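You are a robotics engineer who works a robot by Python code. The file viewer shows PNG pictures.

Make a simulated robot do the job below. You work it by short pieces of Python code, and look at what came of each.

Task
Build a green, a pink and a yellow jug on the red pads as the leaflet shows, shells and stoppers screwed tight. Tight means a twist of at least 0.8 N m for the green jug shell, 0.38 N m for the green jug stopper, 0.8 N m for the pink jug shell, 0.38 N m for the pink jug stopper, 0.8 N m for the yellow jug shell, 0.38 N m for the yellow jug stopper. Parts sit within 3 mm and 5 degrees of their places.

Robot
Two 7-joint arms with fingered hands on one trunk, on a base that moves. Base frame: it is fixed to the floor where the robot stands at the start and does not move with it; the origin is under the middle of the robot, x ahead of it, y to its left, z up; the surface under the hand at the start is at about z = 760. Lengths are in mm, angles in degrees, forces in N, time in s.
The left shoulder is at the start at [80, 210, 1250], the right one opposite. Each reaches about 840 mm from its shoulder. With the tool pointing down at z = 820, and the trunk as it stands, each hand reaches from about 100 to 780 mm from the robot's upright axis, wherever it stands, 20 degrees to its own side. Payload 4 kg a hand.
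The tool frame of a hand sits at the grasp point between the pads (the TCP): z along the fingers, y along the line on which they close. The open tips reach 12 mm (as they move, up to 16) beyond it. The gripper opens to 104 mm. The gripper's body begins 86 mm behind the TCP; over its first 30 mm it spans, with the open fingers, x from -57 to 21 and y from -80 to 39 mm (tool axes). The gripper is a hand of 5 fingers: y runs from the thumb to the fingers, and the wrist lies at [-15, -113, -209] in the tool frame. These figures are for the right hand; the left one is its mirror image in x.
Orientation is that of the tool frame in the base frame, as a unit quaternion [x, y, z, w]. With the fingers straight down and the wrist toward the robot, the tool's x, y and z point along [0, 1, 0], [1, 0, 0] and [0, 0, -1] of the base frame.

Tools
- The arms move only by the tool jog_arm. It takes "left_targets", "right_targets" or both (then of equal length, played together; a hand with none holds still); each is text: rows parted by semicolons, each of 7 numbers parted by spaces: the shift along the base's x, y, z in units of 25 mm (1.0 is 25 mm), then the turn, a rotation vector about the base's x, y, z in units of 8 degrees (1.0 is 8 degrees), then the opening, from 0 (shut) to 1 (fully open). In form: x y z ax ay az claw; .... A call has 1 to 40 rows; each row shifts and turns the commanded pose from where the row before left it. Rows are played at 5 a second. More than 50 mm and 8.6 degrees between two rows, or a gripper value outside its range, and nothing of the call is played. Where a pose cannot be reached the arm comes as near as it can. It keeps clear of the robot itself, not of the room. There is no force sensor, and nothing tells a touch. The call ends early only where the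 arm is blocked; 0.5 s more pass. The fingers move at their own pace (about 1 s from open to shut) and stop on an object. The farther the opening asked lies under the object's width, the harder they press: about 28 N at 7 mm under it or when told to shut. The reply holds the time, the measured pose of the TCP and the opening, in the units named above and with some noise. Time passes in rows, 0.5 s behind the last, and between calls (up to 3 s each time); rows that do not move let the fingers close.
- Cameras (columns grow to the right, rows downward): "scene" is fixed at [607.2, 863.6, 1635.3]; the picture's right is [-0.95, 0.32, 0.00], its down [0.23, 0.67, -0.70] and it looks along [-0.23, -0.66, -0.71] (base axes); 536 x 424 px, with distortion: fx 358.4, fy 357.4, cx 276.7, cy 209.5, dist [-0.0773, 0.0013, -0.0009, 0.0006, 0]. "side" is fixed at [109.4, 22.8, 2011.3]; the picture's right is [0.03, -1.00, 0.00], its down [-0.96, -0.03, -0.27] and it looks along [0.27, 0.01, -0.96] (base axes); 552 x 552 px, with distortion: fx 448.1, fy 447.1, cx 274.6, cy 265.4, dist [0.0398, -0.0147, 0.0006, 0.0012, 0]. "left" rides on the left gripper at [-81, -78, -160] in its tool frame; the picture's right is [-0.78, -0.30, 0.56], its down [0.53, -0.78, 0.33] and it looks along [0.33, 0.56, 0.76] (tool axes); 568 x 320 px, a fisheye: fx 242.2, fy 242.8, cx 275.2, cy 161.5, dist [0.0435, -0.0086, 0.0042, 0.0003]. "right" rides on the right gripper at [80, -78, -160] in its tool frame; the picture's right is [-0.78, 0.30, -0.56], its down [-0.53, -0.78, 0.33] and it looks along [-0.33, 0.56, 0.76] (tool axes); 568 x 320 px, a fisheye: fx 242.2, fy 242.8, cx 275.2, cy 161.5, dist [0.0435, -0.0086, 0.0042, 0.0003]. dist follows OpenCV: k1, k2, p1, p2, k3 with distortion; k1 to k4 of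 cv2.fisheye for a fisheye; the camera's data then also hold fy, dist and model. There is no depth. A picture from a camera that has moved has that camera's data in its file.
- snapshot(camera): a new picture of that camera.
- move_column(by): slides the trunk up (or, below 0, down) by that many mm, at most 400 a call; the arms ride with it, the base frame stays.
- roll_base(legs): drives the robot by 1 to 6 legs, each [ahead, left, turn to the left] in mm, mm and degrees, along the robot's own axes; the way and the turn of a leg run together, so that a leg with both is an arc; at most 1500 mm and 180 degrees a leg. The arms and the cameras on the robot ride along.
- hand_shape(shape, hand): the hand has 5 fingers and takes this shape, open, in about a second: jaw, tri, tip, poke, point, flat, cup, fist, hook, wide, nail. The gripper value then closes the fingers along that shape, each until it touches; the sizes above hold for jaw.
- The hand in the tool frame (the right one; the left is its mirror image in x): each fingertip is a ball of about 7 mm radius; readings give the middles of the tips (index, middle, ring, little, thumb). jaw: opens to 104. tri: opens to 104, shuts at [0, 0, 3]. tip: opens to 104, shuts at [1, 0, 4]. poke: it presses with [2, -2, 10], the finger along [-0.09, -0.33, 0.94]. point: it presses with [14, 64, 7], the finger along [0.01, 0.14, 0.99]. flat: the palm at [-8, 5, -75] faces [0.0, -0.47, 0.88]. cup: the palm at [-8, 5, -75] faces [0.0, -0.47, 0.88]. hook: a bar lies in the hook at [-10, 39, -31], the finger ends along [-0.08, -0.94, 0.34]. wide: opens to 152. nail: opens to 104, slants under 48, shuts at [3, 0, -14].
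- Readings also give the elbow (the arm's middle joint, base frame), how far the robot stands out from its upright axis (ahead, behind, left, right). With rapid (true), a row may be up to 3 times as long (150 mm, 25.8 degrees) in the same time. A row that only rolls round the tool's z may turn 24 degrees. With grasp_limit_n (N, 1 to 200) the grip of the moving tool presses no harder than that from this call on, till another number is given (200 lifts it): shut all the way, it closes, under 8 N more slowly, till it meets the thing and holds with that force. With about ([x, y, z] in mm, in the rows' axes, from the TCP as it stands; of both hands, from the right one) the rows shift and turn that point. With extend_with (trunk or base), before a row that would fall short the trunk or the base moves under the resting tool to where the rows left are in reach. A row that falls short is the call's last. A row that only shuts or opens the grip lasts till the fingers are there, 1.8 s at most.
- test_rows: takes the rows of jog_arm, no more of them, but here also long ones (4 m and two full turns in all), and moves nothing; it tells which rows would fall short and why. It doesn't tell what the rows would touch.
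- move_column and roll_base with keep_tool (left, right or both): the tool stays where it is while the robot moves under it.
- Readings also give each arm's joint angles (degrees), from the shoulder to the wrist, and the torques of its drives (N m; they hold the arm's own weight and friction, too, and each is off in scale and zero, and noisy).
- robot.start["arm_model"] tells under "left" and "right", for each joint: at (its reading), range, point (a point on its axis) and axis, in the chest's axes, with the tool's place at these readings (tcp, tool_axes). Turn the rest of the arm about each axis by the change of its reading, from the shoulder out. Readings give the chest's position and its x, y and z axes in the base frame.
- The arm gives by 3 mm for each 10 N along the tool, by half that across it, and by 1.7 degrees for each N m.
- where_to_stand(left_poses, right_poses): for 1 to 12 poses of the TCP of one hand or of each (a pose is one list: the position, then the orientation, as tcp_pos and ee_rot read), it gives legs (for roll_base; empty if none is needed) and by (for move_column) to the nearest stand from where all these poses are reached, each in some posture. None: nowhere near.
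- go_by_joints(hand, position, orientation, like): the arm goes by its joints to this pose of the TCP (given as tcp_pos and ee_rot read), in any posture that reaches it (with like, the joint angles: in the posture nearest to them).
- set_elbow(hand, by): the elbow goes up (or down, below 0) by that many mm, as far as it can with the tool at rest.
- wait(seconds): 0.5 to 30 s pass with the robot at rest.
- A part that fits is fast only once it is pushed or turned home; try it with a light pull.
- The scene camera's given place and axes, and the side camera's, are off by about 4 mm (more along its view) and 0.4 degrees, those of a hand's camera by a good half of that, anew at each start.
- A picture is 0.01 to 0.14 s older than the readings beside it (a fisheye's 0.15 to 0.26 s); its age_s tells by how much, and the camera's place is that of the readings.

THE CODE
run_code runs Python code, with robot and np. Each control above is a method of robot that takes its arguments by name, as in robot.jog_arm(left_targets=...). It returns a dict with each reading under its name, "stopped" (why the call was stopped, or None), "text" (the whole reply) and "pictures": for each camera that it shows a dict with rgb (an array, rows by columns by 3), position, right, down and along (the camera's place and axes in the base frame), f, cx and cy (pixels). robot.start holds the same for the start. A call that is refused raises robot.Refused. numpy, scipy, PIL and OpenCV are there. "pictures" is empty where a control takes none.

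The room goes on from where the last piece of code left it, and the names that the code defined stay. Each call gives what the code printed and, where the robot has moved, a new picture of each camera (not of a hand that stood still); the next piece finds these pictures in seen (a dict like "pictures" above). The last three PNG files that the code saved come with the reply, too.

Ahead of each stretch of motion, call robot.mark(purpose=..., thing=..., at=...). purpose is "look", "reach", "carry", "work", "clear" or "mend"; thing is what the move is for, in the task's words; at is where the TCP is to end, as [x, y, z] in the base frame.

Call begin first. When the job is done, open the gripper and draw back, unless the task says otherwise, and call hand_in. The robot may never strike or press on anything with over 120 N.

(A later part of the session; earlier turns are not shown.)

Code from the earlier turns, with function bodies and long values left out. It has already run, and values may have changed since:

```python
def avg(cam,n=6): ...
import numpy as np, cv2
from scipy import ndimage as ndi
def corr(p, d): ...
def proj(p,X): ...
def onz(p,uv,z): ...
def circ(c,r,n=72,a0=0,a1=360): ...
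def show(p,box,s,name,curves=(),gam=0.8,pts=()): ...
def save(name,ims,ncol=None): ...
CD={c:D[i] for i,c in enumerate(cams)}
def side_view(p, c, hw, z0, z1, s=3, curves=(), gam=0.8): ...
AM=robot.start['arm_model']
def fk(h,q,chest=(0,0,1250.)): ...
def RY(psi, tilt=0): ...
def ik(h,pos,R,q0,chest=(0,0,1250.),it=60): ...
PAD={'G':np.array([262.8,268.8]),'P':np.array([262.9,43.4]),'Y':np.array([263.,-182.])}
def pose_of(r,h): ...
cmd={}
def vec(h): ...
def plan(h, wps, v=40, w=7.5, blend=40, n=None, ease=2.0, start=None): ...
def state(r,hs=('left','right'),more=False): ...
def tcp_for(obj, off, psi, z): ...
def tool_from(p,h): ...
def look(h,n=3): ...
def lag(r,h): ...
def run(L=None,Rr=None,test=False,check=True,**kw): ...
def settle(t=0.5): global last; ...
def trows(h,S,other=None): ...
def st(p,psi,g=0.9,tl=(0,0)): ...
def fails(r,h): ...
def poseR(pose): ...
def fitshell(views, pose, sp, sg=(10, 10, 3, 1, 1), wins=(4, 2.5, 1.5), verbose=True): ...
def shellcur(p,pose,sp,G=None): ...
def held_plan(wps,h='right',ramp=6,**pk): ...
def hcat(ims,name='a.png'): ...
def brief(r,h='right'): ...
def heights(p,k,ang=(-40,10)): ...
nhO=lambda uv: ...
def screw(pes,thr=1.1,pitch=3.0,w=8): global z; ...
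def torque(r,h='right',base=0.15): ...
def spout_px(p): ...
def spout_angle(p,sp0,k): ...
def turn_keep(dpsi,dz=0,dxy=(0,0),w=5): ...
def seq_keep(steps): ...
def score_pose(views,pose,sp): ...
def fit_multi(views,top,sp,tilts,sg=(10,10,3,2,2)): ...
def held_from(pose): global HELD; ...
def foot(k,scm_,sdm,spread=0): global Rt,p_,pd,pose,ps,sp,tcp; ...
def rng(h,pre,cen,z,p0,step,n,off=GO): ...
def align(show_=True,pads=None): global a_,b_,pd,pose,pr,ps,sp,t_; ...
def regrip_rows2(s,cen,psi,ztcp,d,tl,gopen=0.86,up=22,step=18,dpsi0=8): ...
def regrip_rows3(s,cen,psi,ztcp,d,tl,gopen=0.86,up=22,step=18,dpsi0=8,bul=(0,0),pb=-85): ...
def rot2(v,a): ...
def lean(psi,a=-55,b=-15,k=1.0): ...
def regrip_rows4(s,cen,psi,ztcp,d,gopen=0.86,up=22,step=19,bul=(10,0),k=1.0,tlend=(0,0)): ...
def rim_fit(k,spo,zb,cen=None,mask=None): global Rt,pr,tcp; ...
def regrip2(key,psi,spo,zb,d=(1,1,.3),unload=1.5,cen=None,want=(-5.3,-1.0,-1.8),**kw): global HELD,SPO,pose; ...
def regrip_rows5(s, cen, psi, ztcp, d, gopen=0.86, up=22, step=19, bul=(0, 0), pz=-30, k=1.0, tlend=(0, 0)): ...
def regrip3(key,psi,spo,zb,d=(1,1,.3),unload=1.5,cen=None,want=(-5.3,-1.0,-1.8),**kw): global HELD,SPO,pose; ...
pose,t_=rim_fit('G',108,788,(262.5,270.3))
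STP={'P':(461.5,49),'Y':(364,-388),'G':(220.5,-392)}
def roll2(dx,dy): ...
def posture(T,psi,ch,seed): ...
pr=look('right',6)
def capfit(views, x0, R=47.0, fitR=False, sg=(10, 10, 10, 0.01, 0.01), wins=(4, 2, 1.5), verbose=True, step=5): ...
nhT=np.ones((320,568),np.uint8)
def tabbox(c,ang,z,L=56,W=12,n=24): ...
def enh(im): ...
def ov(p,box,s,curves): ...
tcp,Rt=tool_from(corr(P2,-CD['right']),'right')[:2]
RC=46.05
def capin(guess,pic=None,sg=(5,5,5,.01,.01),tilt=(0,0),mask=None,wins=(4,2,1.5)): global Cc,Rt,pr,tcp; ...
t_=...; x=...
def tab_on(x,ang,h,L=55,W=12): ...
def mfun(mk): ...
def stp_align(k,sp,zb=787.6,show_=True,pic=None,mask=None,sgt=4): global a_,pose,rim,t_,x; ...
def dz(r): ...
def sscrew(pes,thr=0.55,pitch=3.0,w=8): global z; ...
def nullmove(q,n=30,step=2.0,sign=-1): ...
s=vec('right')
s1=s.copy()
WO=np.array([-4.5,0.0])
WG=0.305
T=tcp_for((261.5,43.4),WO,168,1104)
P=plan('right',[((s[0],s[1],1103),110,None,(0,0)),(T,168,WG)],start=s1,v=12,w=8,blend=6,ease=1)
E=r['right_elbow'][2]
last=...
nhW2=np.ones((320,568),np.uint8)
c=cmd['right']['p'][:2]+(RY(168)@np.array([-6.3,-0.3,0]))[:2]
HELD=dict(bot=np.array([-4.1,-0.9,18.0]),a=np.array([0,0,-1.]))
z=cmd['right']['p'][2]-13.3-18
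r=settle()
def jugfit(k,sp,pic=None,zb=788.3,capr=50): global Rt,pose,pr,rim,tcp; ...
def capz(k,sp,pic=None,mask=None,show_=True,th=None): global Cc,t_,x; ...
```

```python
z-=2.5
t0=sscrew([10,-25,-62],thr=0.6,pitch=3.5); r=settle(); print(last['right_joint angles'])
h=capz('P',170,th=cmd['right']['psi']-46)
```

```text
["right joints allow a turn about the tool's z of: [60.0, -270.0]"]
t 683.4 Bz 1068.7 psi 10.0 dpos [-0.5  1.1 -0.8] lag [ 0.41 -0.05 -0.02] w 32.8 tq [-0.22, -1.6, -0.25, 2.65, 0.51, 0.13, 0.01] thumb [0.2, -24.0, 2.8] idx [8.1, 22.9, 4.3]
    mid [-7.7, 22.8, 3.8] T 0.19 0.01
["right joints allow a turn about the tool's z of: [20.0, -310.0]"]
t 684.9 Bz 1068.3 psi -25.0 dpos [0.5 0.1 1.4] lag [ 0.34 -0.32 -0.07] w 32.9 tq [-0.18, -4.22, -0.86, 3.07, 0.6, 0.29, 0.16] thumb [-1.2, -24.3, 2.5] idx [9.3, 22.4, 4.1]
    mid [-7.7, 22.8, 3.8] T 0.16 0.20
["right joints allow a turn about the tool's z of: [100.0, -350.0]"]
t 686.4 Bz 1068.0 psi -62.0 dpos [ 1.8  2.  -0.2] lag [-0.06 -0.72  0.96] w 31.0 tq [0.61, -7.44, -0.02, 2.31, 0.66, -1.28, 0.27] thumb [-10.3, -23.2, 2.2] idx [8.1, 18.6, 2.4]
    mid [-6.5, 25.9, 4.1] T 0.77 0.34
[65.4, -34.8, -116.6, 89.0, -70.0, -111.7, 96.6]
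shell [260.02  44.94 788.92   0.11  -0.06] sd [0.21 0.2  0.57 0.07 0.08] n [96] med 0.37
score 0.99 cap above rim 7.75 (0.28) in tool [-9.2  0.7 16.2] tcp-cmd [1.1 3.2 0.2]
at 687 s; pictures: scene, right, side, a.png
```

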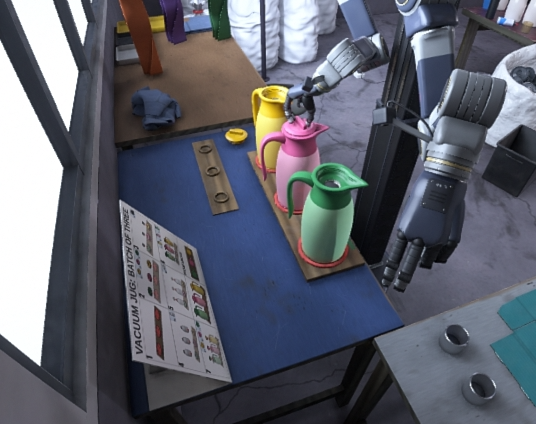

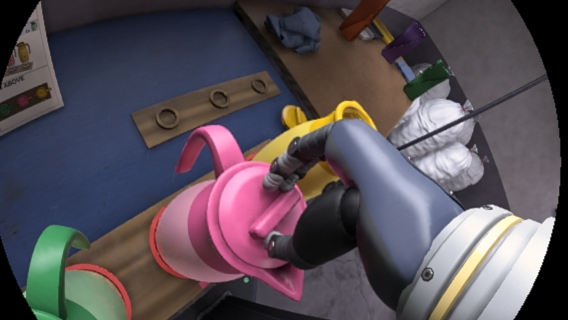

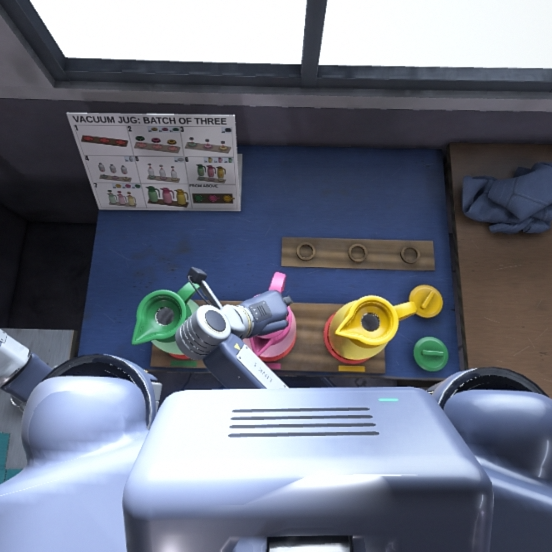

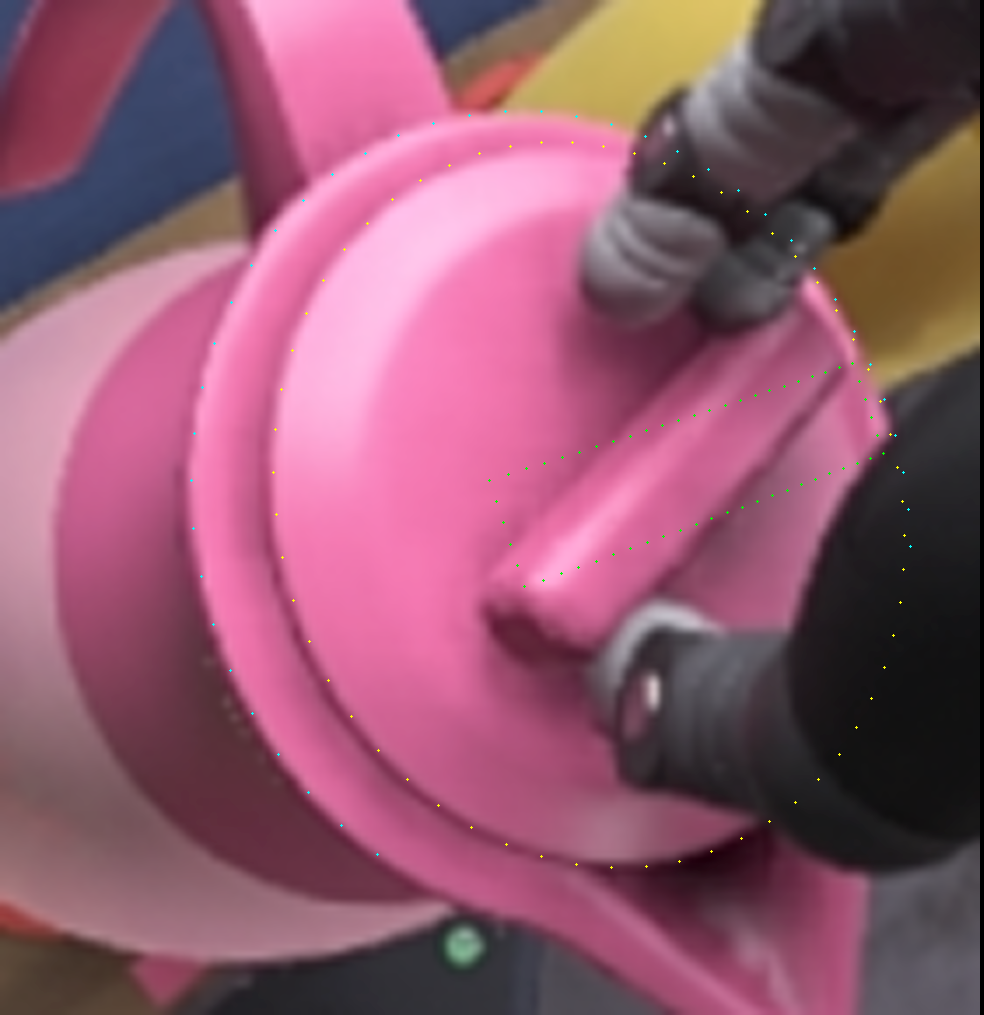

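```python
def jac(q,ch=(0,0,0.)):
    p,R,pts,ax=fk('right',np.array(q),np.array(ch,float)); return np.r_[np.cross(ax,(p-pts)/1000).T,ax.T]
rs=[settle() for i in range(3)]
tq=np.mean([r_['right_joint torques'] for r_ in rs],0); q=np.mean([r_['right_joint angles'] for r_ in rs],0); print(tq,np.mean([lag(r_,'right') for r_ in rs],0),rs[-1]['right_fingertips'])
J=jac(q); print(J.round(2))
ref=np.array([0.11,-8.04,-1.6,3.0,0.56,0.32,0.085])
W=np.diag(1/np.array([.5,.5,.4,.4,.3,.15,.05])); w=np.linalg.lstsq(W@J.T,W@(tq-ref),rcond=None)[0]; print('F',w[:3].round(1),'T',w[3:].round(2),'res',(J.T@w-(tq-ref)).round(2))
cov=np.linalg.inv(J@W@W@J.T); print(np.sqrt(np.diag(cov)).round(2))
print(pose_of(rs[-1],'right')[0]-cmd['right']['p'],pose)
```

```text
[-0.12 -7.23 -0.56  2.18  0.95 -1.15  0.21] [ 0.11 -0.44  0.82] [[7.8, 22.2, 3.9], [-6.5, 25.9, 4.1], [-25.6, -6.0, -57.1], [-36.0, -8.0, -63.4], [-11.0, -24.8, 2.3]]
[[ 0.25  0.15  0.02  0.11 -0.13  0.19  0.04]
 [-0.19 -0.34 -0.24 -0.05  0.15  0.14  0.01]
 [ 0.   -0.15 -0.16  0.21 -0.11  0.    0.01]
 [ 0.   -0.91 -0.24  0.71  0.66  0.48  0.3 ]
 [ 0.   -0.42  0.52 -0.48  0.72 -0.64 -0.52]
 [-1.   -0.   -0.82 -0.51  0.24  0.6  -0.8 ]]
F [-4.8 -2.5 -2.8] T [-0.08 -0.12 -0.38] res [-0.15 -0.17  0.2  -0.   -0.08  0.02 -0.  ]
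[1.89 2.41 1.36 0.57 0.41 0.32]
[1.59 1.47 0.12] [260.02  44.94 788.92   0.11  -0.06]
at 688 s; pictures: scene, side
```

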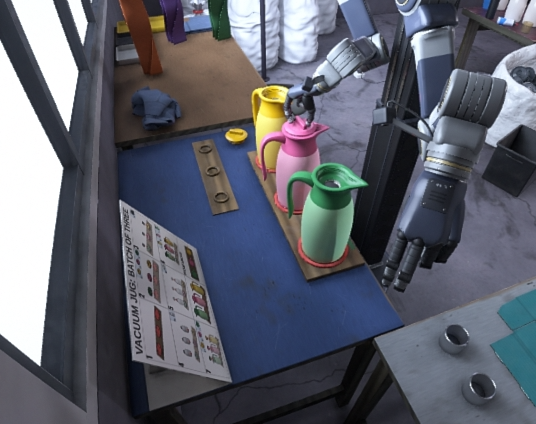

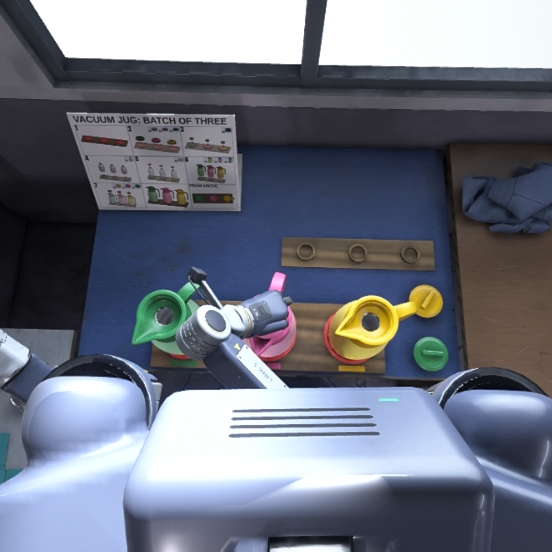

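```python
z-=1.5
t0=sscrew([-67],thr=5,pitch=0,w=3); rs=[settle() for i in range(1)]; brief(rs[-1]); print(rs[-1]['right_fingertips'])
h=capz('P',170,th=-87)
```

```text
["right joints allow a turn about the tool's z of: [90.0, -350.0]"]
t 689.3 Bz 1066.5 psi -67.0 dpos [1.6 3.8 2.5] lag [ 0.   -0.58  1.24] w 31.8 tq [-0.13, -7.41, -0.41, 2.26, 1.28, -1.23, 0.28] thumb [-12.0, -25.5, 1.9] idx [7.8, 22.2, 3.9]
    mid [-6.5, 25.9, 4.1] T 0.93 0.35
t 689.8 Bz 1066.5 psi -67.0 dpos [1.5 3.8 2.5] lag [ 0.   -0.58  1.24] w 31.8 tq [0.13, -7.14, 0.13, 2.09, 1.25, -1.24, 0.24] thumb [-12.0, -25.5, 1.9] idx [7.8, 22.2, 3.9]
[[7.8, 22.2, 3.9], [-6.5, 25.9, 4.1], [-24.9, -6.8, -58.8], [-35.9, -8.3, -63.9], [-12.0, -25.5, 1.9]]
shell [262.34  44.35 789.02   0.14  -0.29] sd [0.21 0.2  0.45 0.07 0.07] n [100] med 0.33
score 0.96 cap above rim 7.75 (0.28) in tool [-10.    0.2  16.3] tcp-cmd [3.5 2.1 2. ]
at 690 s; pictures: scene, right, side, a.png
```

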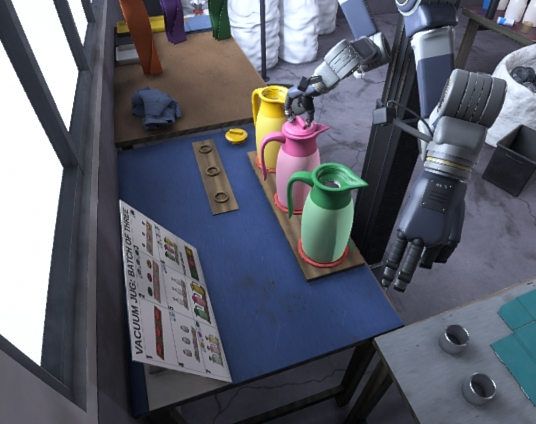

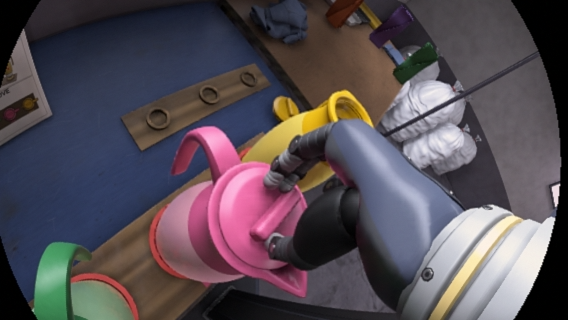

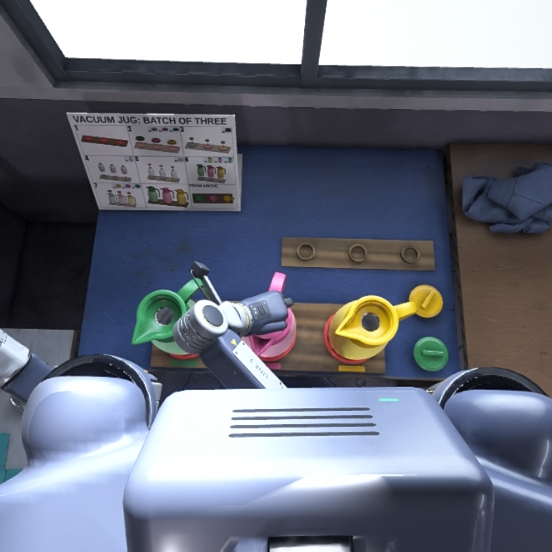

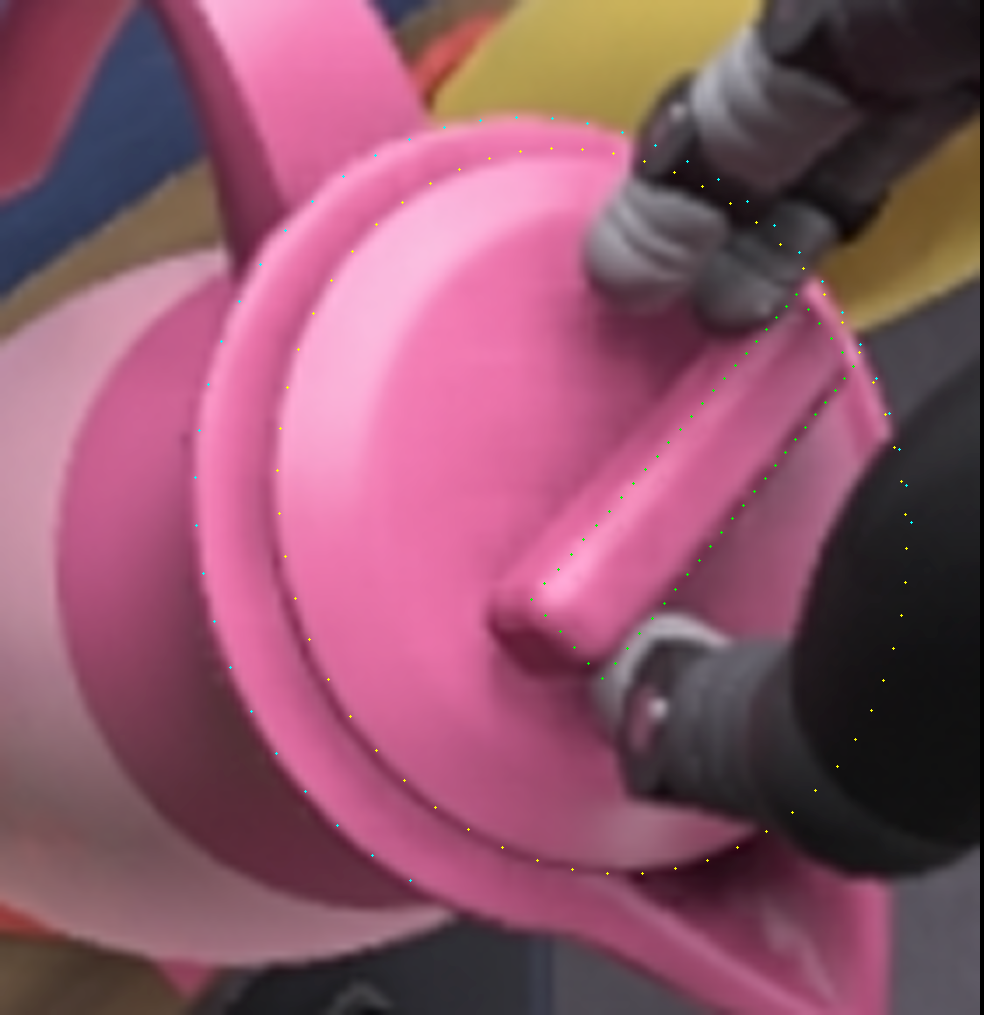

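```python
PIC={'Ptight':pr}
robot.mark(purpose='clear',thing='pink jug stopper',at=[275,30,1125])
S=held_plan([((c[0]+1,c[1]+1.5,z+3),-38),((c[0]+1,c[1]+1.5,z+22),-33),((c[0]+10,c[1]-8,z+42),-25,0.66)],v=12,w=8,ramp=1,blend=5,ease=1)
S[:,4]=np.where(S[:,2]>z+18+20,0.66,WG)
r=run(None,S,more=True); r=settle(); brief(r)
ps=corr(avg('scene',16),CD['scene']); pd=corr(avg('side',8),CD['side']); PIC['Pdone_s']=ps
h=capz('P',170,th=-88); PIC['Pdone']=pr
hcat([side_view(ps,PAD['P'],80,1040,1100,7,[]),side_view(ps,PAD['G'],80,1040,1100,7,[])],'b.png'); print(heights(ps,'P'))
```

```text
["right joints allow a turn about the tool's z of: [0.0, -310.0]"]
right t 691.8 pos [ 275.    41.6 1122.4] cmd [ 274.72   40.43 1126.48] dpos [ 0.28  1.17 -4.08] psi -25.0 drot [ 0.29  0.18 -0.16] w 65.7 elb [-23.5, -111.7, 1193.3]
   tips [[7.6, 40.8, 4.7], [-9.2, 40.6, 3.9], [-25.2, -7.2, -55.6], [-37.2, -7.2, -62.5], [0.0, -41.9, 1.9]] 
   q [50.4, -28.6, -108.3, 108.3, -65.0, -99.4, 61.4] tq [-0.17, -5.22, -2.59, 4.81, -0.7, 0.34, 0.01] chest [0.7, 5.3, 1458.2]
t 692.3 Bz 1108.5 psi -25.0 dpos [-0.1  1.4 -4.1] lag [ 0.29  0.18 -0.42] w 66.0 tq [0.54, -5.51, -2.52, 4.24, -0.73, 0.38, 0.02] thumb [0.0, -41.9, 1.9] idx [7.6, 40.8, 4.7]
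shell [262.52  44.44 787.99   0.09  -0.  ] sd [0.   0.24 0.64 0.07 0.05] n [81] med 0.45
score 0.90 cap above rim 9.25 (0.37) in tool [ -3.6 -12.1  51.5] tcp-cmd [ 0.4  1.3 -4.5]
(np.float64(788.35), np.float64(790.08))
at 692 s; pictures: scene, right, side, a.png, b.png
```

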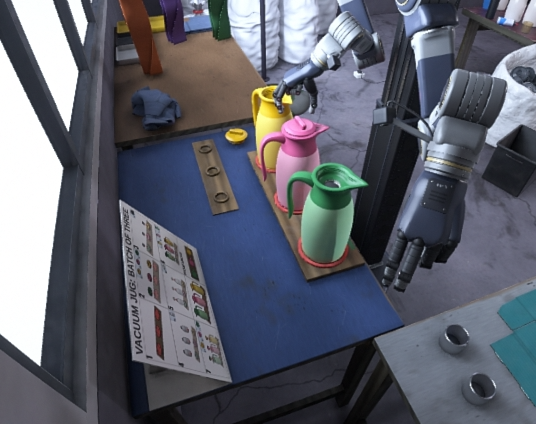

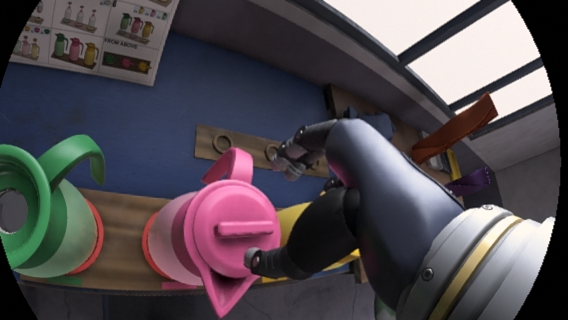

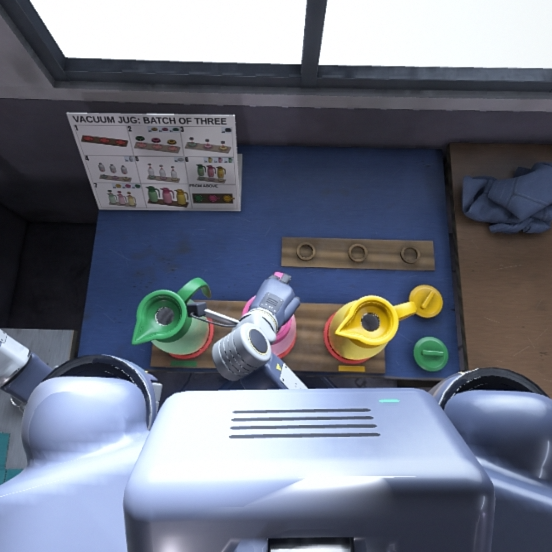

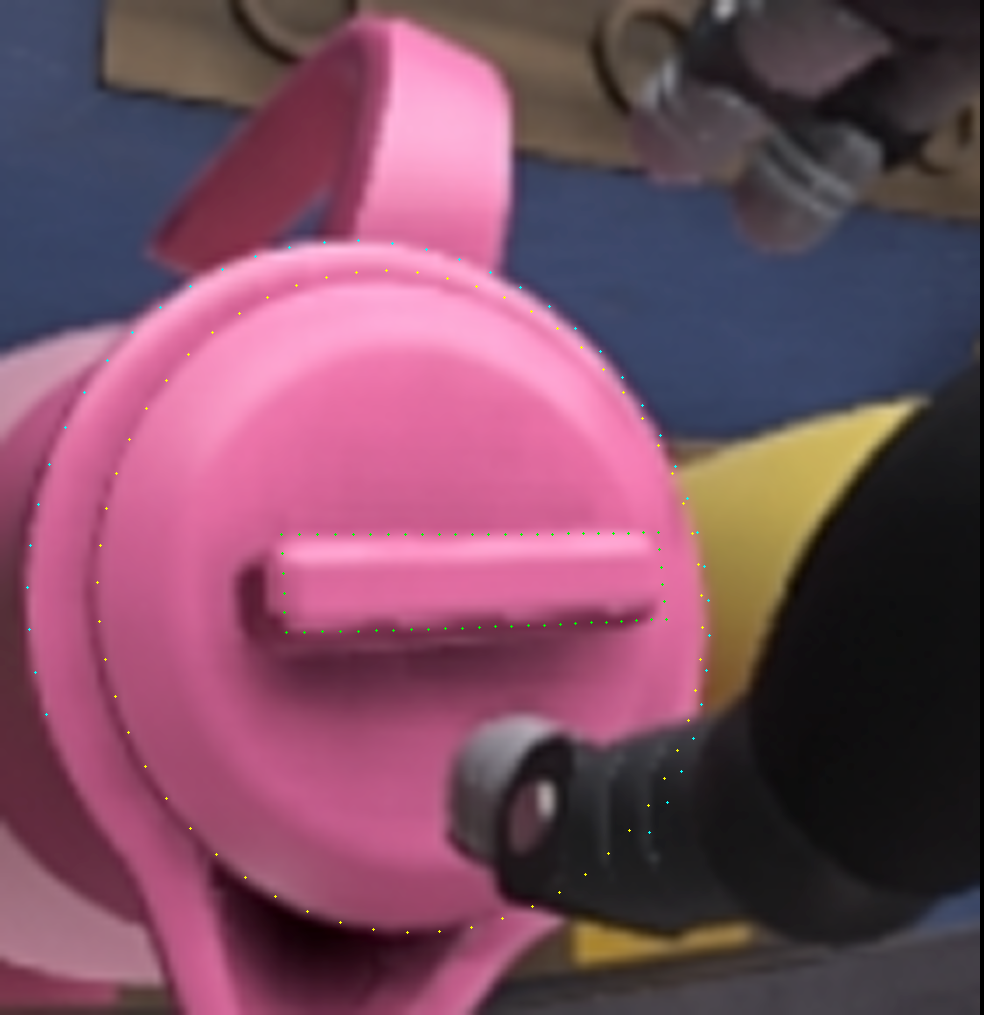

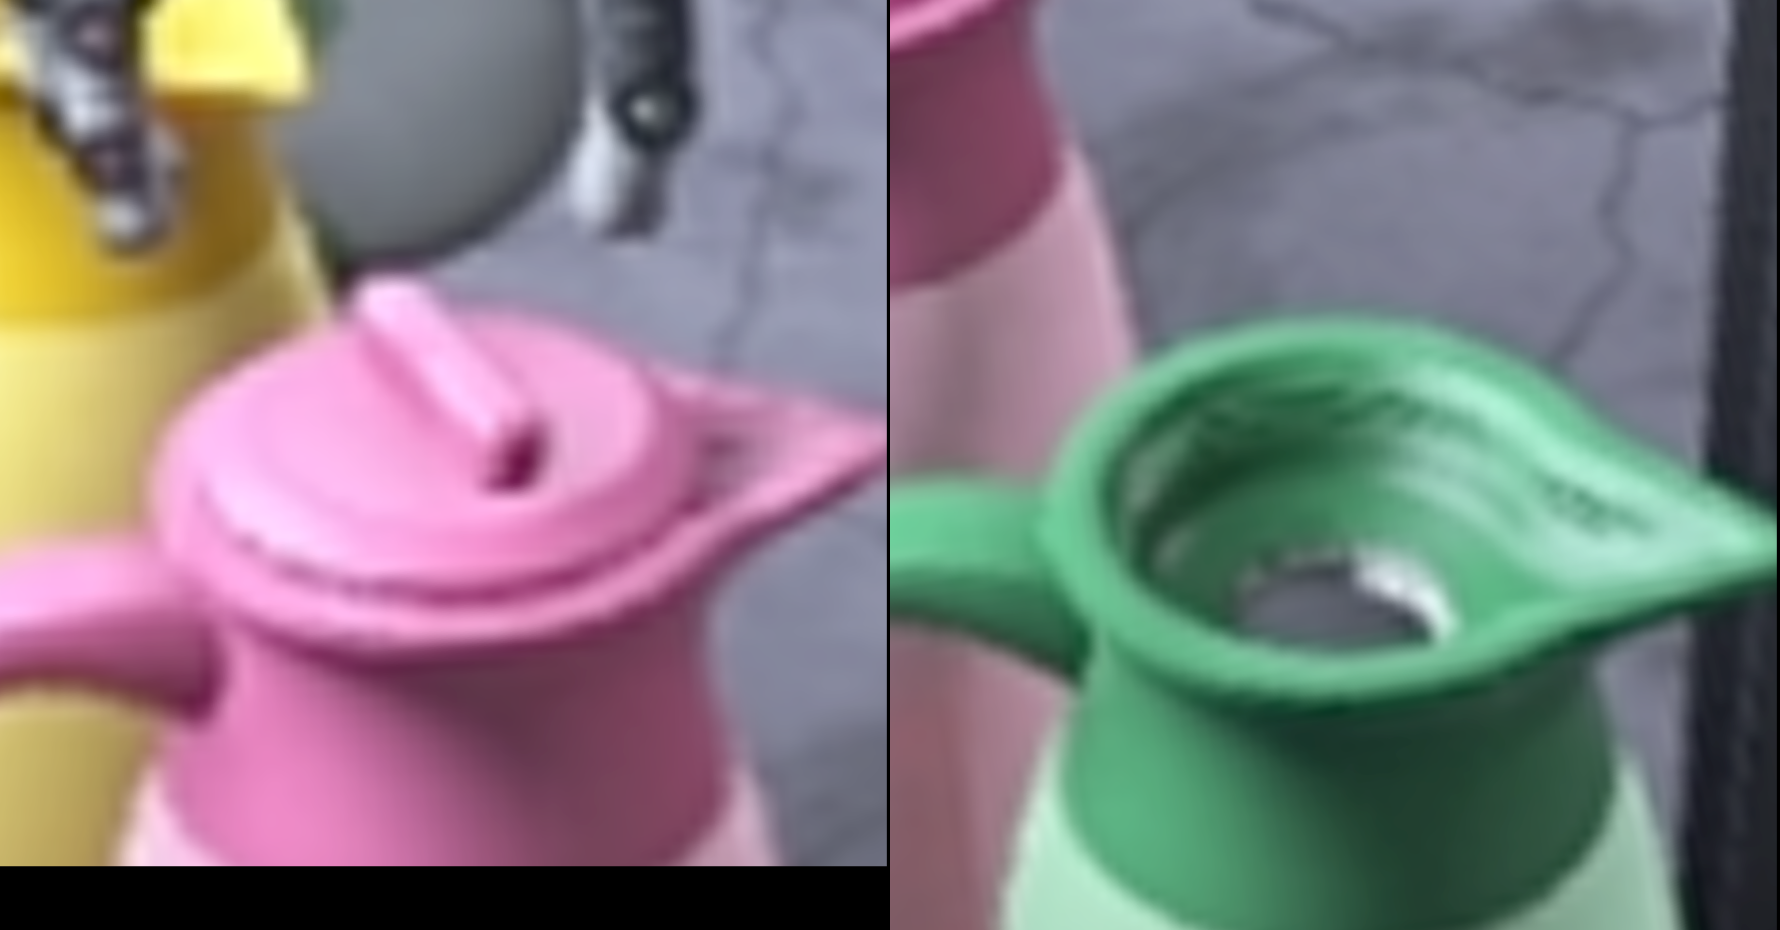

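```python
print(STP,HELD,WO,WG,PAD, list(PIC.keys()))
print([ (k,np.array(v).round(0).tolist()) for k,v in AM['right'].items() if k=='range'])
```

```text
{'P': (461.5, 49), 'Y': (364, -388), 'G': (220.5, -392)} {'bot': array([-4.1, -0.9, 18. ]), 'a': array([ 0.,  0., -1.])} [-4.5  0. ] 0.305 {'G': array([262.24, 269.27]), 'P': array([262.12,  43.97]), 'Y': array([ 262.23, -181.29])} ['Ptight', 'Pdone_s', 'Pdone']
[('range', [[-107.0, 107.0], [-66.0, 124.0], [-147.0, 147.0], [2.0, 147.0], [-164.0, 164.0], [-115.0, 115.0], [-172.0, 172.0]])]
at 692 s; pictures: none, as the robot has not moved
```

```python
ps=look('scene',6); pd=look('side',6)
save('a.png',[show(pd,(0,0,552,552),2,None,[],0.8)])
save('b.png',[show(ps,(0,0,536,424),2.5,None,[],0.8)])
print(last['text'])
```

```text
t: 692.3
left_tcp_pos: [330.5, 619.6, 1200.0]
left_ee_rot: [0.383, 0.924, -0.002, -0.003]
left_grip_width: 81.6
left_shape: tri
left_fingertips: [[-9.1, 47.9, 3.2], [9.4, 47.6, 4.4], [24.2, -6.7, -54.8], [37.1, -7.9, -62.7], [-0.2, -49.8, 3.3]]
left_joint angles: [85.0, 38.3, -28.0, 95.2, 23.7, -91.3, -2.9]
left_joint torques: [-0.46, 11.17, 2.0, 4.4, 0.03, 0.9, -0.04]
left_elbow: [84.2, 389.4, 1213.3]
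right_tcp_pos: [274.6, 41.8, 1122.4]
right_ee_rot: [0.845, 0.534, 0.0, -0.003]
right_grip_width: 66.0
right_shape: tri
right_fingertips: [[7.6, 40.8, 4.7], [-9.2, 40.6, 3.9], [-25.0, -7.6, -55.0], [-36.5, -8.6, -62.7], [0.0, -41.9, 1.9]]
right_joint angles: [50.4, -28.5, -108.4, 108.2, -65.0, -99.4, 61.4]
right_joint torques: [0.54, -5.51, -2.52, 4.24, -0.73, 0.38, 0.02]
right_elbow: [-23.5, -111.7, 1193.3]
trunk travel left (down, up): [-834.0, 6.0]
robot x, y, heading: [1.1, 4.2, 0.1]
stands out: [386.0, 270.0, 682.0, 298.0]
chest position: [0.5, 5.3, 1458.2]
chest axes: [[1.0, -0.002, -0.001], [0.002, 1.0, -0.0018], [0.001, 0.0018, 1.0]]
at 692 s; pictures: a.png, b.png
```

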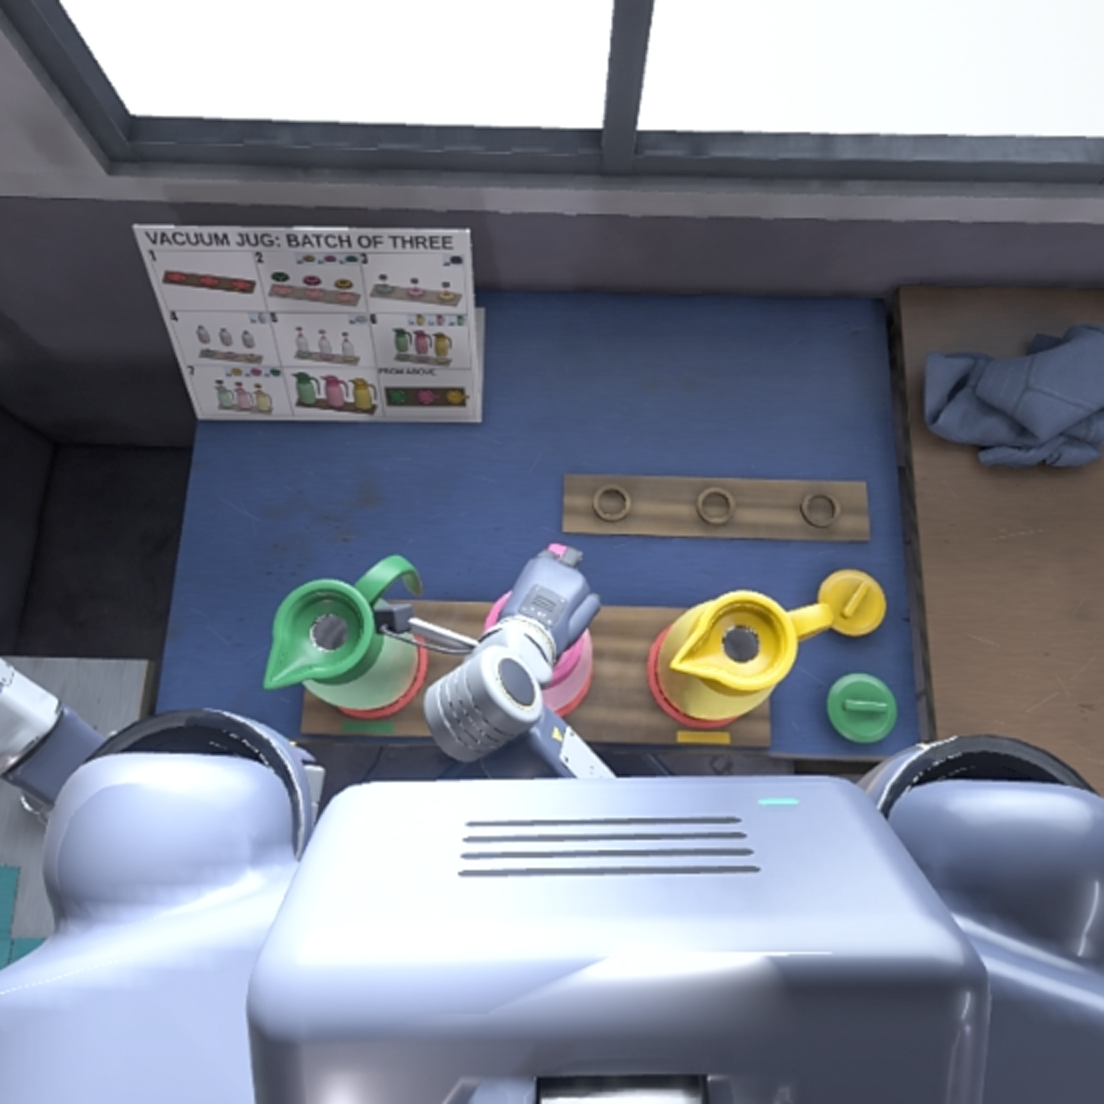

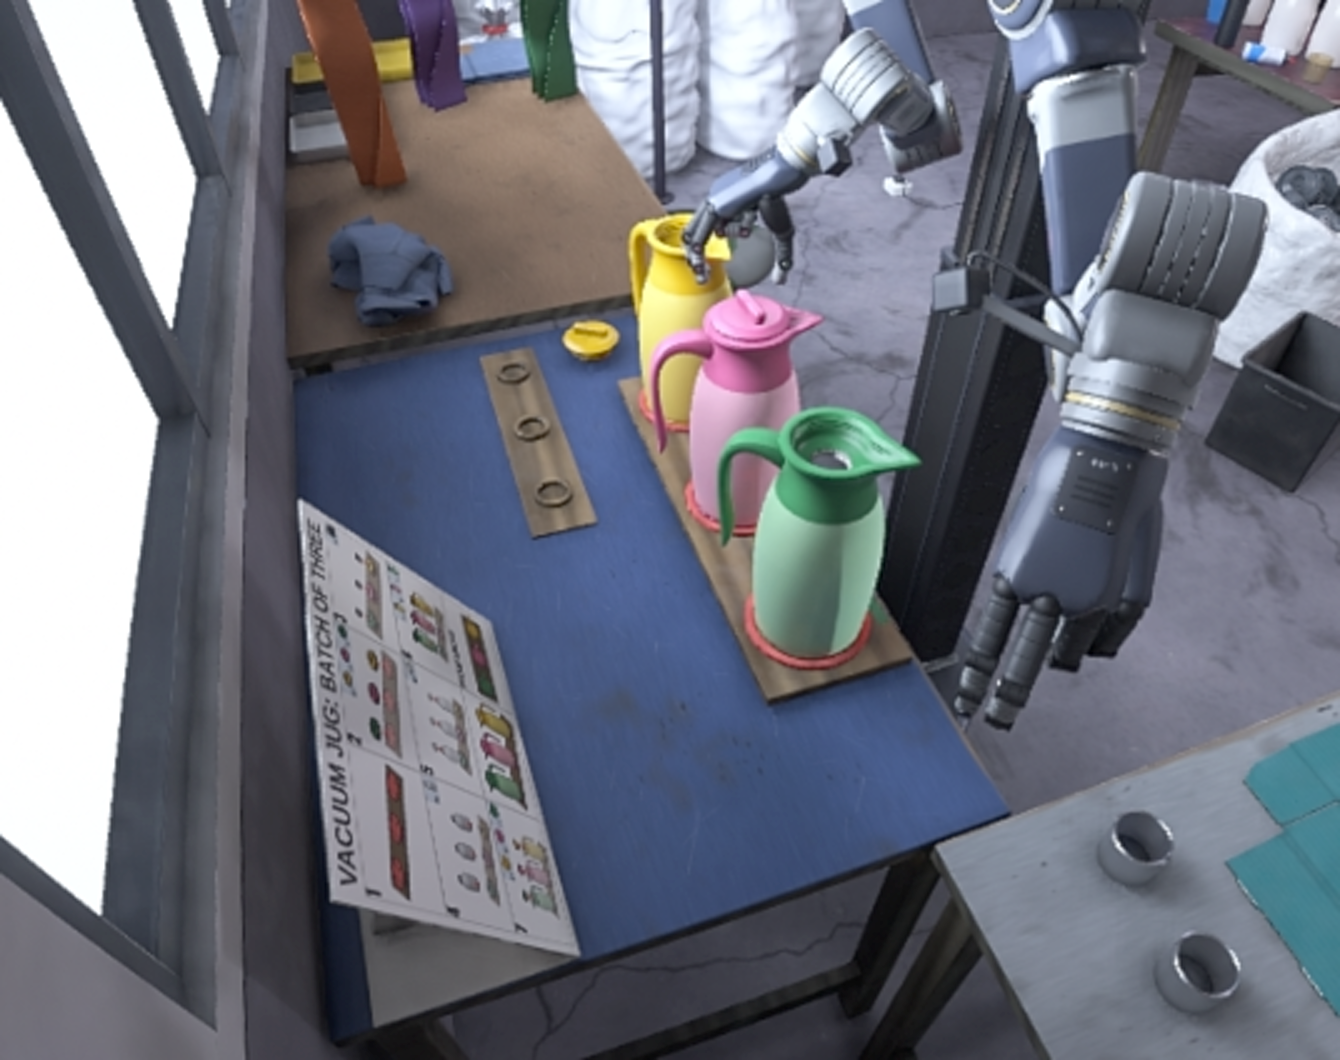

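```python
q0=np.array(last['right_joint angles']); ch=np.array(last['chest position'])
p_,R_,pts,axs=fk('right',q0,ch); print(pts.round(0)); print(np.linalg.norm(pts[3]-pts[1]),np.linalg.norm(pts[5]-pts[3]))
for k in 'YG':
    x0,_=capfit([(pd,None)],np.r_[STP[k],789.2,0,0],R=RC,sg=(10,10,.01,.01,.01))
Y0=np.array(STP['Y'],float)
S=plan('right',[((310,-60,1135),45,.63),((380,-330,1135),125),((*Y0,1060),145.6),((*Y0,807),145.6)],v=45,w=8)
print(len(S)); r=trows('right',S); print(r['text'])
```

```text
[[  78. -207. 1528.]
 [  78. -207. 1458.]
 [  50. -173. 1379.]
 [ -24. -112. 1191.]
 [  38.  -61. 1248.]
 [ 164.   74. 1333.]
 [ 203.   57. 1277.]]
300.6981108957387 300.58780586403384
cap [ 362.95 -386.71  789.2     0.      0.     46.05] sd [0.17 0.18 0.01 0.01 0.01 0.  ] n [70] med 0.29
cap [ 219.88 -390.48  789.2     0.      0.     46.05] sd [0.37 0.29 0.01 0.01 0.01 0.  ] n [72] med 0.84
29
right hand would fall short: row 27, 28, 29 (row 27: joint 7 at its end (1 is at the shoulder); short by 8.0 mm and 0.0 degrees; the last pose is in reach with the trunk moved by -150.0 mm; with extend_with the robot looks for a place from which the rows are in reach)
right fingertips at the last pose, as now bent (base frame): [[325.0, -370.0, 799.0], [335.0, -356.0, 799.0], [384.0, -369.0, 858.0], [391.0, -360.0, 865.0], [398.0, -410.0, 801.0]]
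at 692 s; pictures: scene, side
```

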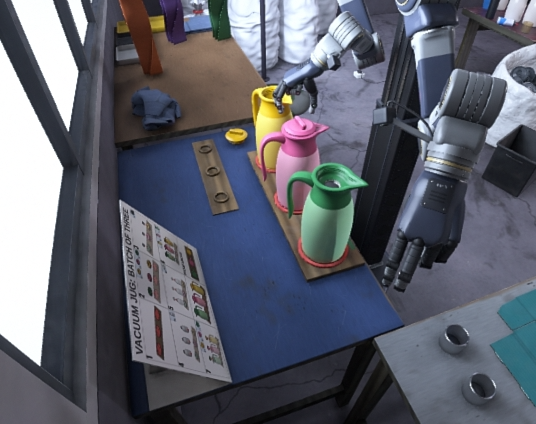

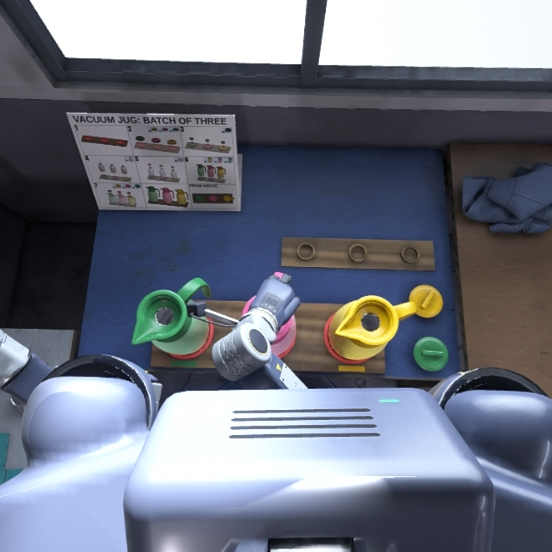

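```python
def family(T,psi,ch,n=150,seed=0):
    rng=np.random.default_rng(seed); lo,hi=np.array(AM['right']['range']).T; out=[]
    for i in range(n):
        q,e=ik('right',np.array(T,float),RY(psi),lo+(hi-lo)*rng.random(7),ch,it=80)
        if e<1e-3 and q[5]<0: out.append(np.r_[q,fk('right',q,np.array(ch))[2][3]])
    return np.array(out)
np.set_printoptions(linewidth=200,suppress=True)
for by in (-60,-100,-150):
    F=family((*Y0,807),145.6,ch+[0,0,by],60)
    print(by,len(F)); 
    if len(F): print(F[np.argsort(F[:,9])][::max(1,len(F)//8)].round(0))
```

```text
-60 6
[[  38.   47.  -65.   12.   62.  -90. -172.  235. -353. 1188.]
 [  38.   47.  -66.   12.   62.  -90. -172.  235. -353. 1188.]
 [  38.   47.  -66.   12.   63.  -90. -172.  235. -353. 1188.]
 [  38.   52. -111.   12.  108.  -85. -172.  254. -370. 1218.]
 [  38.   53. -120.   12.  117.  -84. -172.  260. -370. 1224.]
 [  38.   53. -120.   12.  117.  -84. -172.  260. -370. 1224.]]
-100 21
[[  39.   38.  -23.   31.   20. -104. -172.  208. -319. 1112.]
 [  15.   43.   56.   31.  -44. -101.  172.  272. -241. 1131.]
 [  15.   43.   56.   31.  -44. -101.  172.  272. -241. 1131.]
 [  15.   43.   56.   31.  -44. -101.  172.  272. -241. 1131.]
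 [  15.   43.   56.   31.  -44. -101.  172.  272. -241. 1131.]
 [  15.   43.   56.   31.  -44. -101.  172.  272. -241. 1131.]
 [  12.   47.   74.   31.  -61.  -98.  169.  293. -233. 1150.]
 [  12.   53.   98.   31.  -85.  -91.  167.  320. -236. 1182.]
 [  13.   57.  109.   31.  -96.  -88.  167.  330. -244. 1199.]
 [  47.   60. -123.   31.  115.  -83. -163.  246. -413. 1219.]
 [  47.   61. -127.   31.  119.  -82. -164.  251. -413. 1225.]]
code9:28: RuntimeWarning: divide by zero encountered in scalar divide
  dq=np.degrees(dq); dq*=min(1,10/np.abs(dq).max()); q=np.clip(q+dq,lo,hi)
-150 21
[[  44.   36.  -28.   45.   24. -115. -168.  191. -326. 1057.]
 [  14.   38.   40.   45.  -29. -114.  172.  251. -235. 1064.]
 [  14.   38.   40.   45.  -29. -114.  172.  251. -235. 1064.]
 [  14.   38.   40.   45.  -29. -114.  172.  251. -235. 1064.]
 [  14.   38.   40.   45.  -29. -114.  172.  251. -235. 1064.]
 [  10.   41.   53.   45.  -40. -112.  169.  266. -223. 1075.]
 [   5.   49.   78.   45.  -63. -105.  163.  303. -205. 1109.]
 [   4.   58.  100.   45.  -86.  -96.  160.  336. -206. 1154.]
 [   6.   62.  109.   45.  -95.  -92.  160.  347. -213. 1174.]
 [  53.   68. -124.   45.  115.  -85. -157.  233. -443. 1206.]
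 [  11.   71.  131.   45. -119.  -83.  163.  363. -245. 1221.]]
at 692 s; pictures: none, as the robot has not moved
```

```python
def rng_test(cen,p0,p1,off=(1.5,6),z=1088,step=12,via=None):
    S=[st((310,-60,1135),45,.6),st((330,-150,1135),90,.6)] if via is None else via
    n0=len(S)
    ps_=np.arange(p0,p1-.1,-step)
    S+= [st(tcp_for(cen,off,p,z),p,.42) for p in ps_]
    r=trows('right',S); f,why=fails(r,'right'); 
    return [ps_[i-n0] if i>=n0 else 'via' for i in f],why
for dx,dy in [(0,0),(40,0),(80,0),(0,60),(0,100),(40,100)]:
    print((dx,dy),rng_test(PAD['Y']+[dx,dy],180,-130,step=10))
```

```text
(0, 0) ([np.float64(20.0), np.float64(10.0), np.float64(0.0), np.float64(-10.0), np.float64(-20.0), np.float64(-30.0), np.float64(-40.0), np.float64(-50.0), np.float64(-60.0), np.float64(-70.0), np.float64(-80.0), np.float64(-90.0), np.float64(-100.0), np.float64(-110.0), np.float64(-120.0), np.float64(-130.0)], '(row 19: joint 1, 3 at its end (1 is at the shoulder); short by 3.0 mm and 7.0 degrees; an')
(40, 0) ([np.float64(-70.0), np.float64(-80.0), np.float64(-90.0), np.float64(-100.0), np.float64(-110.0), np.float64(-120.0), np.float64(-130.0)], '(row 28: joint 3, 6 at its end (1 is at the shoulder); short by 3.0 mm and 12.0 degrees; a')
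(80, 0) ([np.float64(-80.0), np.float64(-90.0), np.float64(-100.0), np.float64(-110.0), np.float64(-120.0), np.float64(-130.0)], '(row 29: joint 1, 6 at its end (1 is at the shoulder); short by 1.0 mm and 11.0 degrees; a')
(0, 60) ([np.float64(30.0), np.float64(20.0), np.float64(10.0), np.float64(0.0), np.float64(-10.0), np.float64(-20.0), np.float64(-30.0), np.float64(-40.0), np.float64(-50.0), np.float64(-60.0), np.float64(-70.0), np.float64(-80.0), np.float64(-90.0), np.float64(-100.0), np.float64(-110.0), np.float64(-120.0), np.float64(-130.0)], '(row 18: joint 3 at its end (1 is at the shoulder); short by 3.0 mm and 5.0 degrees; anoth')
(0, 100) ([np.float64(-40.0), np.float64(-50.0), np.float64(-60.0), np.float64(-70.0), np.float64(-80.0), np.float64(-90.0), np.float64(-100.0), np.float64(-110.0), np.float64(-120.0), np.float64(-130.0)], '(row 25: joint 3, 6 at its end (1 is at the shoulder); short by 2.0 mm and 11.0 degrees; a')
(40, 100) ([np.float64(-50.0), np.float64(-60.0), np.float64(-70.0), np.float64(-80.0), np.float64(-90.0), np.float64(-100.0), np.float64(-110.0), np.float64(-120.0), np.float64(-130.0)], '(row 26: joint 3, 6 at its end (1 is at the shoulder); short by 2.0 mm and 7.0 degrees; an')
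at 692 s; pictures: scene, side
```

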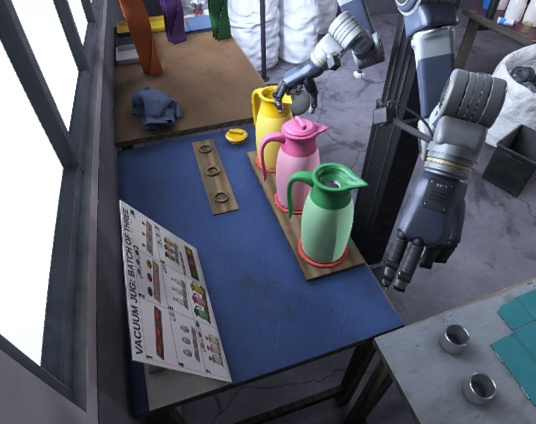

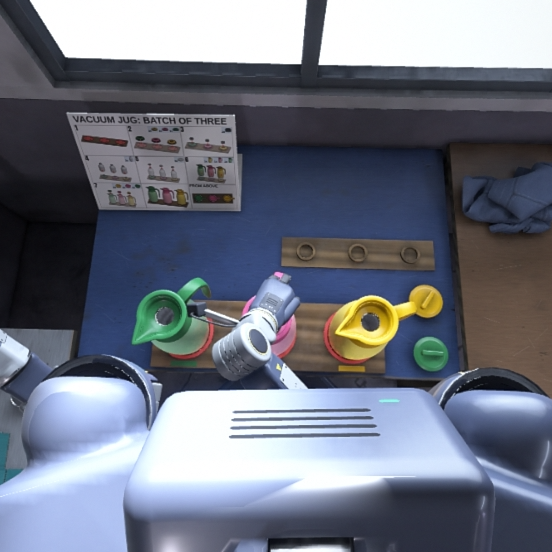

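```python
def rng2(cen,off=(1.5,6),z=1088,via=None):
    via=via or [st((310,-60,1135),45,.6),st((330,(cen[1]-60)/2,1135),90,.6)]
    up=np.arange(130,226,5); S=via+[st(tcp_for(cen,off,p,z),p,.42) for p in up]
    f,why=fails(trows('right',S),'right'); hi=up[f[0]-len(via)-1] if f else up[-1]
    dn=np.r_[np.arange(hi,60,-15),np.arange(60,-150,-7.5)][:38]; S=via+[st(tcp_for(cen,off,p,z),p,.42) for p in dn]
    f,why2=fails(trows('right',S),'right'); lo=dn[f[0]-len(via)-1] if f else dn[-1]
    return hi,lo,hi-lo,why[:40],why2[:40]
for dx,dy in [(0,0),(40,0),(60,0),(80,0),(60,-60)]:
    print('Y',(dx,dy),rng2(PAD['Y']+[dx,dy]))
for dx,dy in [(0,0),(60,0),(60,-100),(60,-200),(0,-100),(0,-200)]:
    print('G',(dx,dy),rng2(PAD['G']+[dx,dy]))
for uv in [(483,181),(516,196),(490,140),(410,262),(360,270)]: print(uv,onz(ps,uv,0).round(0))
```

```text
Y (0, 0) (np.int64(225), np.float64(30.0), np.float64(195.0), '', '(row 19: joint 1, 3 at its end (1 is at ')
Y (40, 0) (np.int64(225), np.float64(-52.5), np.float64(277.5), '', '(row 30: joint 3, 6 at its end (1 is at ')
Y (60, 0) (np.int64(225), np.float64(-60.0), np.float64(285.0), '', '(row 31: joint 1, 3, 6 at its end (1 is ')
Y (80, 0) (np.int64(225), np.float64(-67.5), np.float64(292.5), '', '(row 32: joint 1, 6 at its end (1 is at ')
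Y (60, -60) (np.int64(225), np.float64(-75.0), np.float64(300.0), '', '(row 33: joint 1, 6 at its end (1 is at ')
G (0, 0) (np.int64(180), np.float64(0.0), np.float64(180.0), '(row 14: joint 4 at its end (1 is at the', '(row 20: the arm would meet the other ar')
G (60, 0) (np.int64(160), np.float64(-45.0), np.float64(205.0), '(row 10: joint 4 at its end (1 is at the', '(row 25: joint 4 at its end (1 is at the')
G (60, -100) (np.int64(225), np.float64(-120.0), np.float64(345.0), '', '(row 39: joint 7 at its end (1 is at the')
G (60, -200) (np.int64(225), np.float64(-135.0), np.float64(360.0), '', '')
G (0, -100) (np.int64(225), np.float64(-127.5), np.float64(352.5), '', '(row 40: joint 7 at its end (1 is at the')
G (0, -200) (np.int64(225), np.float64(-135.0), np.float64(360.0), '', '')
(483, 181) [-1379.  -439.     0.]
(516, 196) [-1496.  -236.     0.]
(490, 140) [-1803.  -833.     0.]
(410, 262) [-479.  -11.   -0.]
(360, 270) [-186.  -57.    0.]
at 692 s; pictures: scene, side
```

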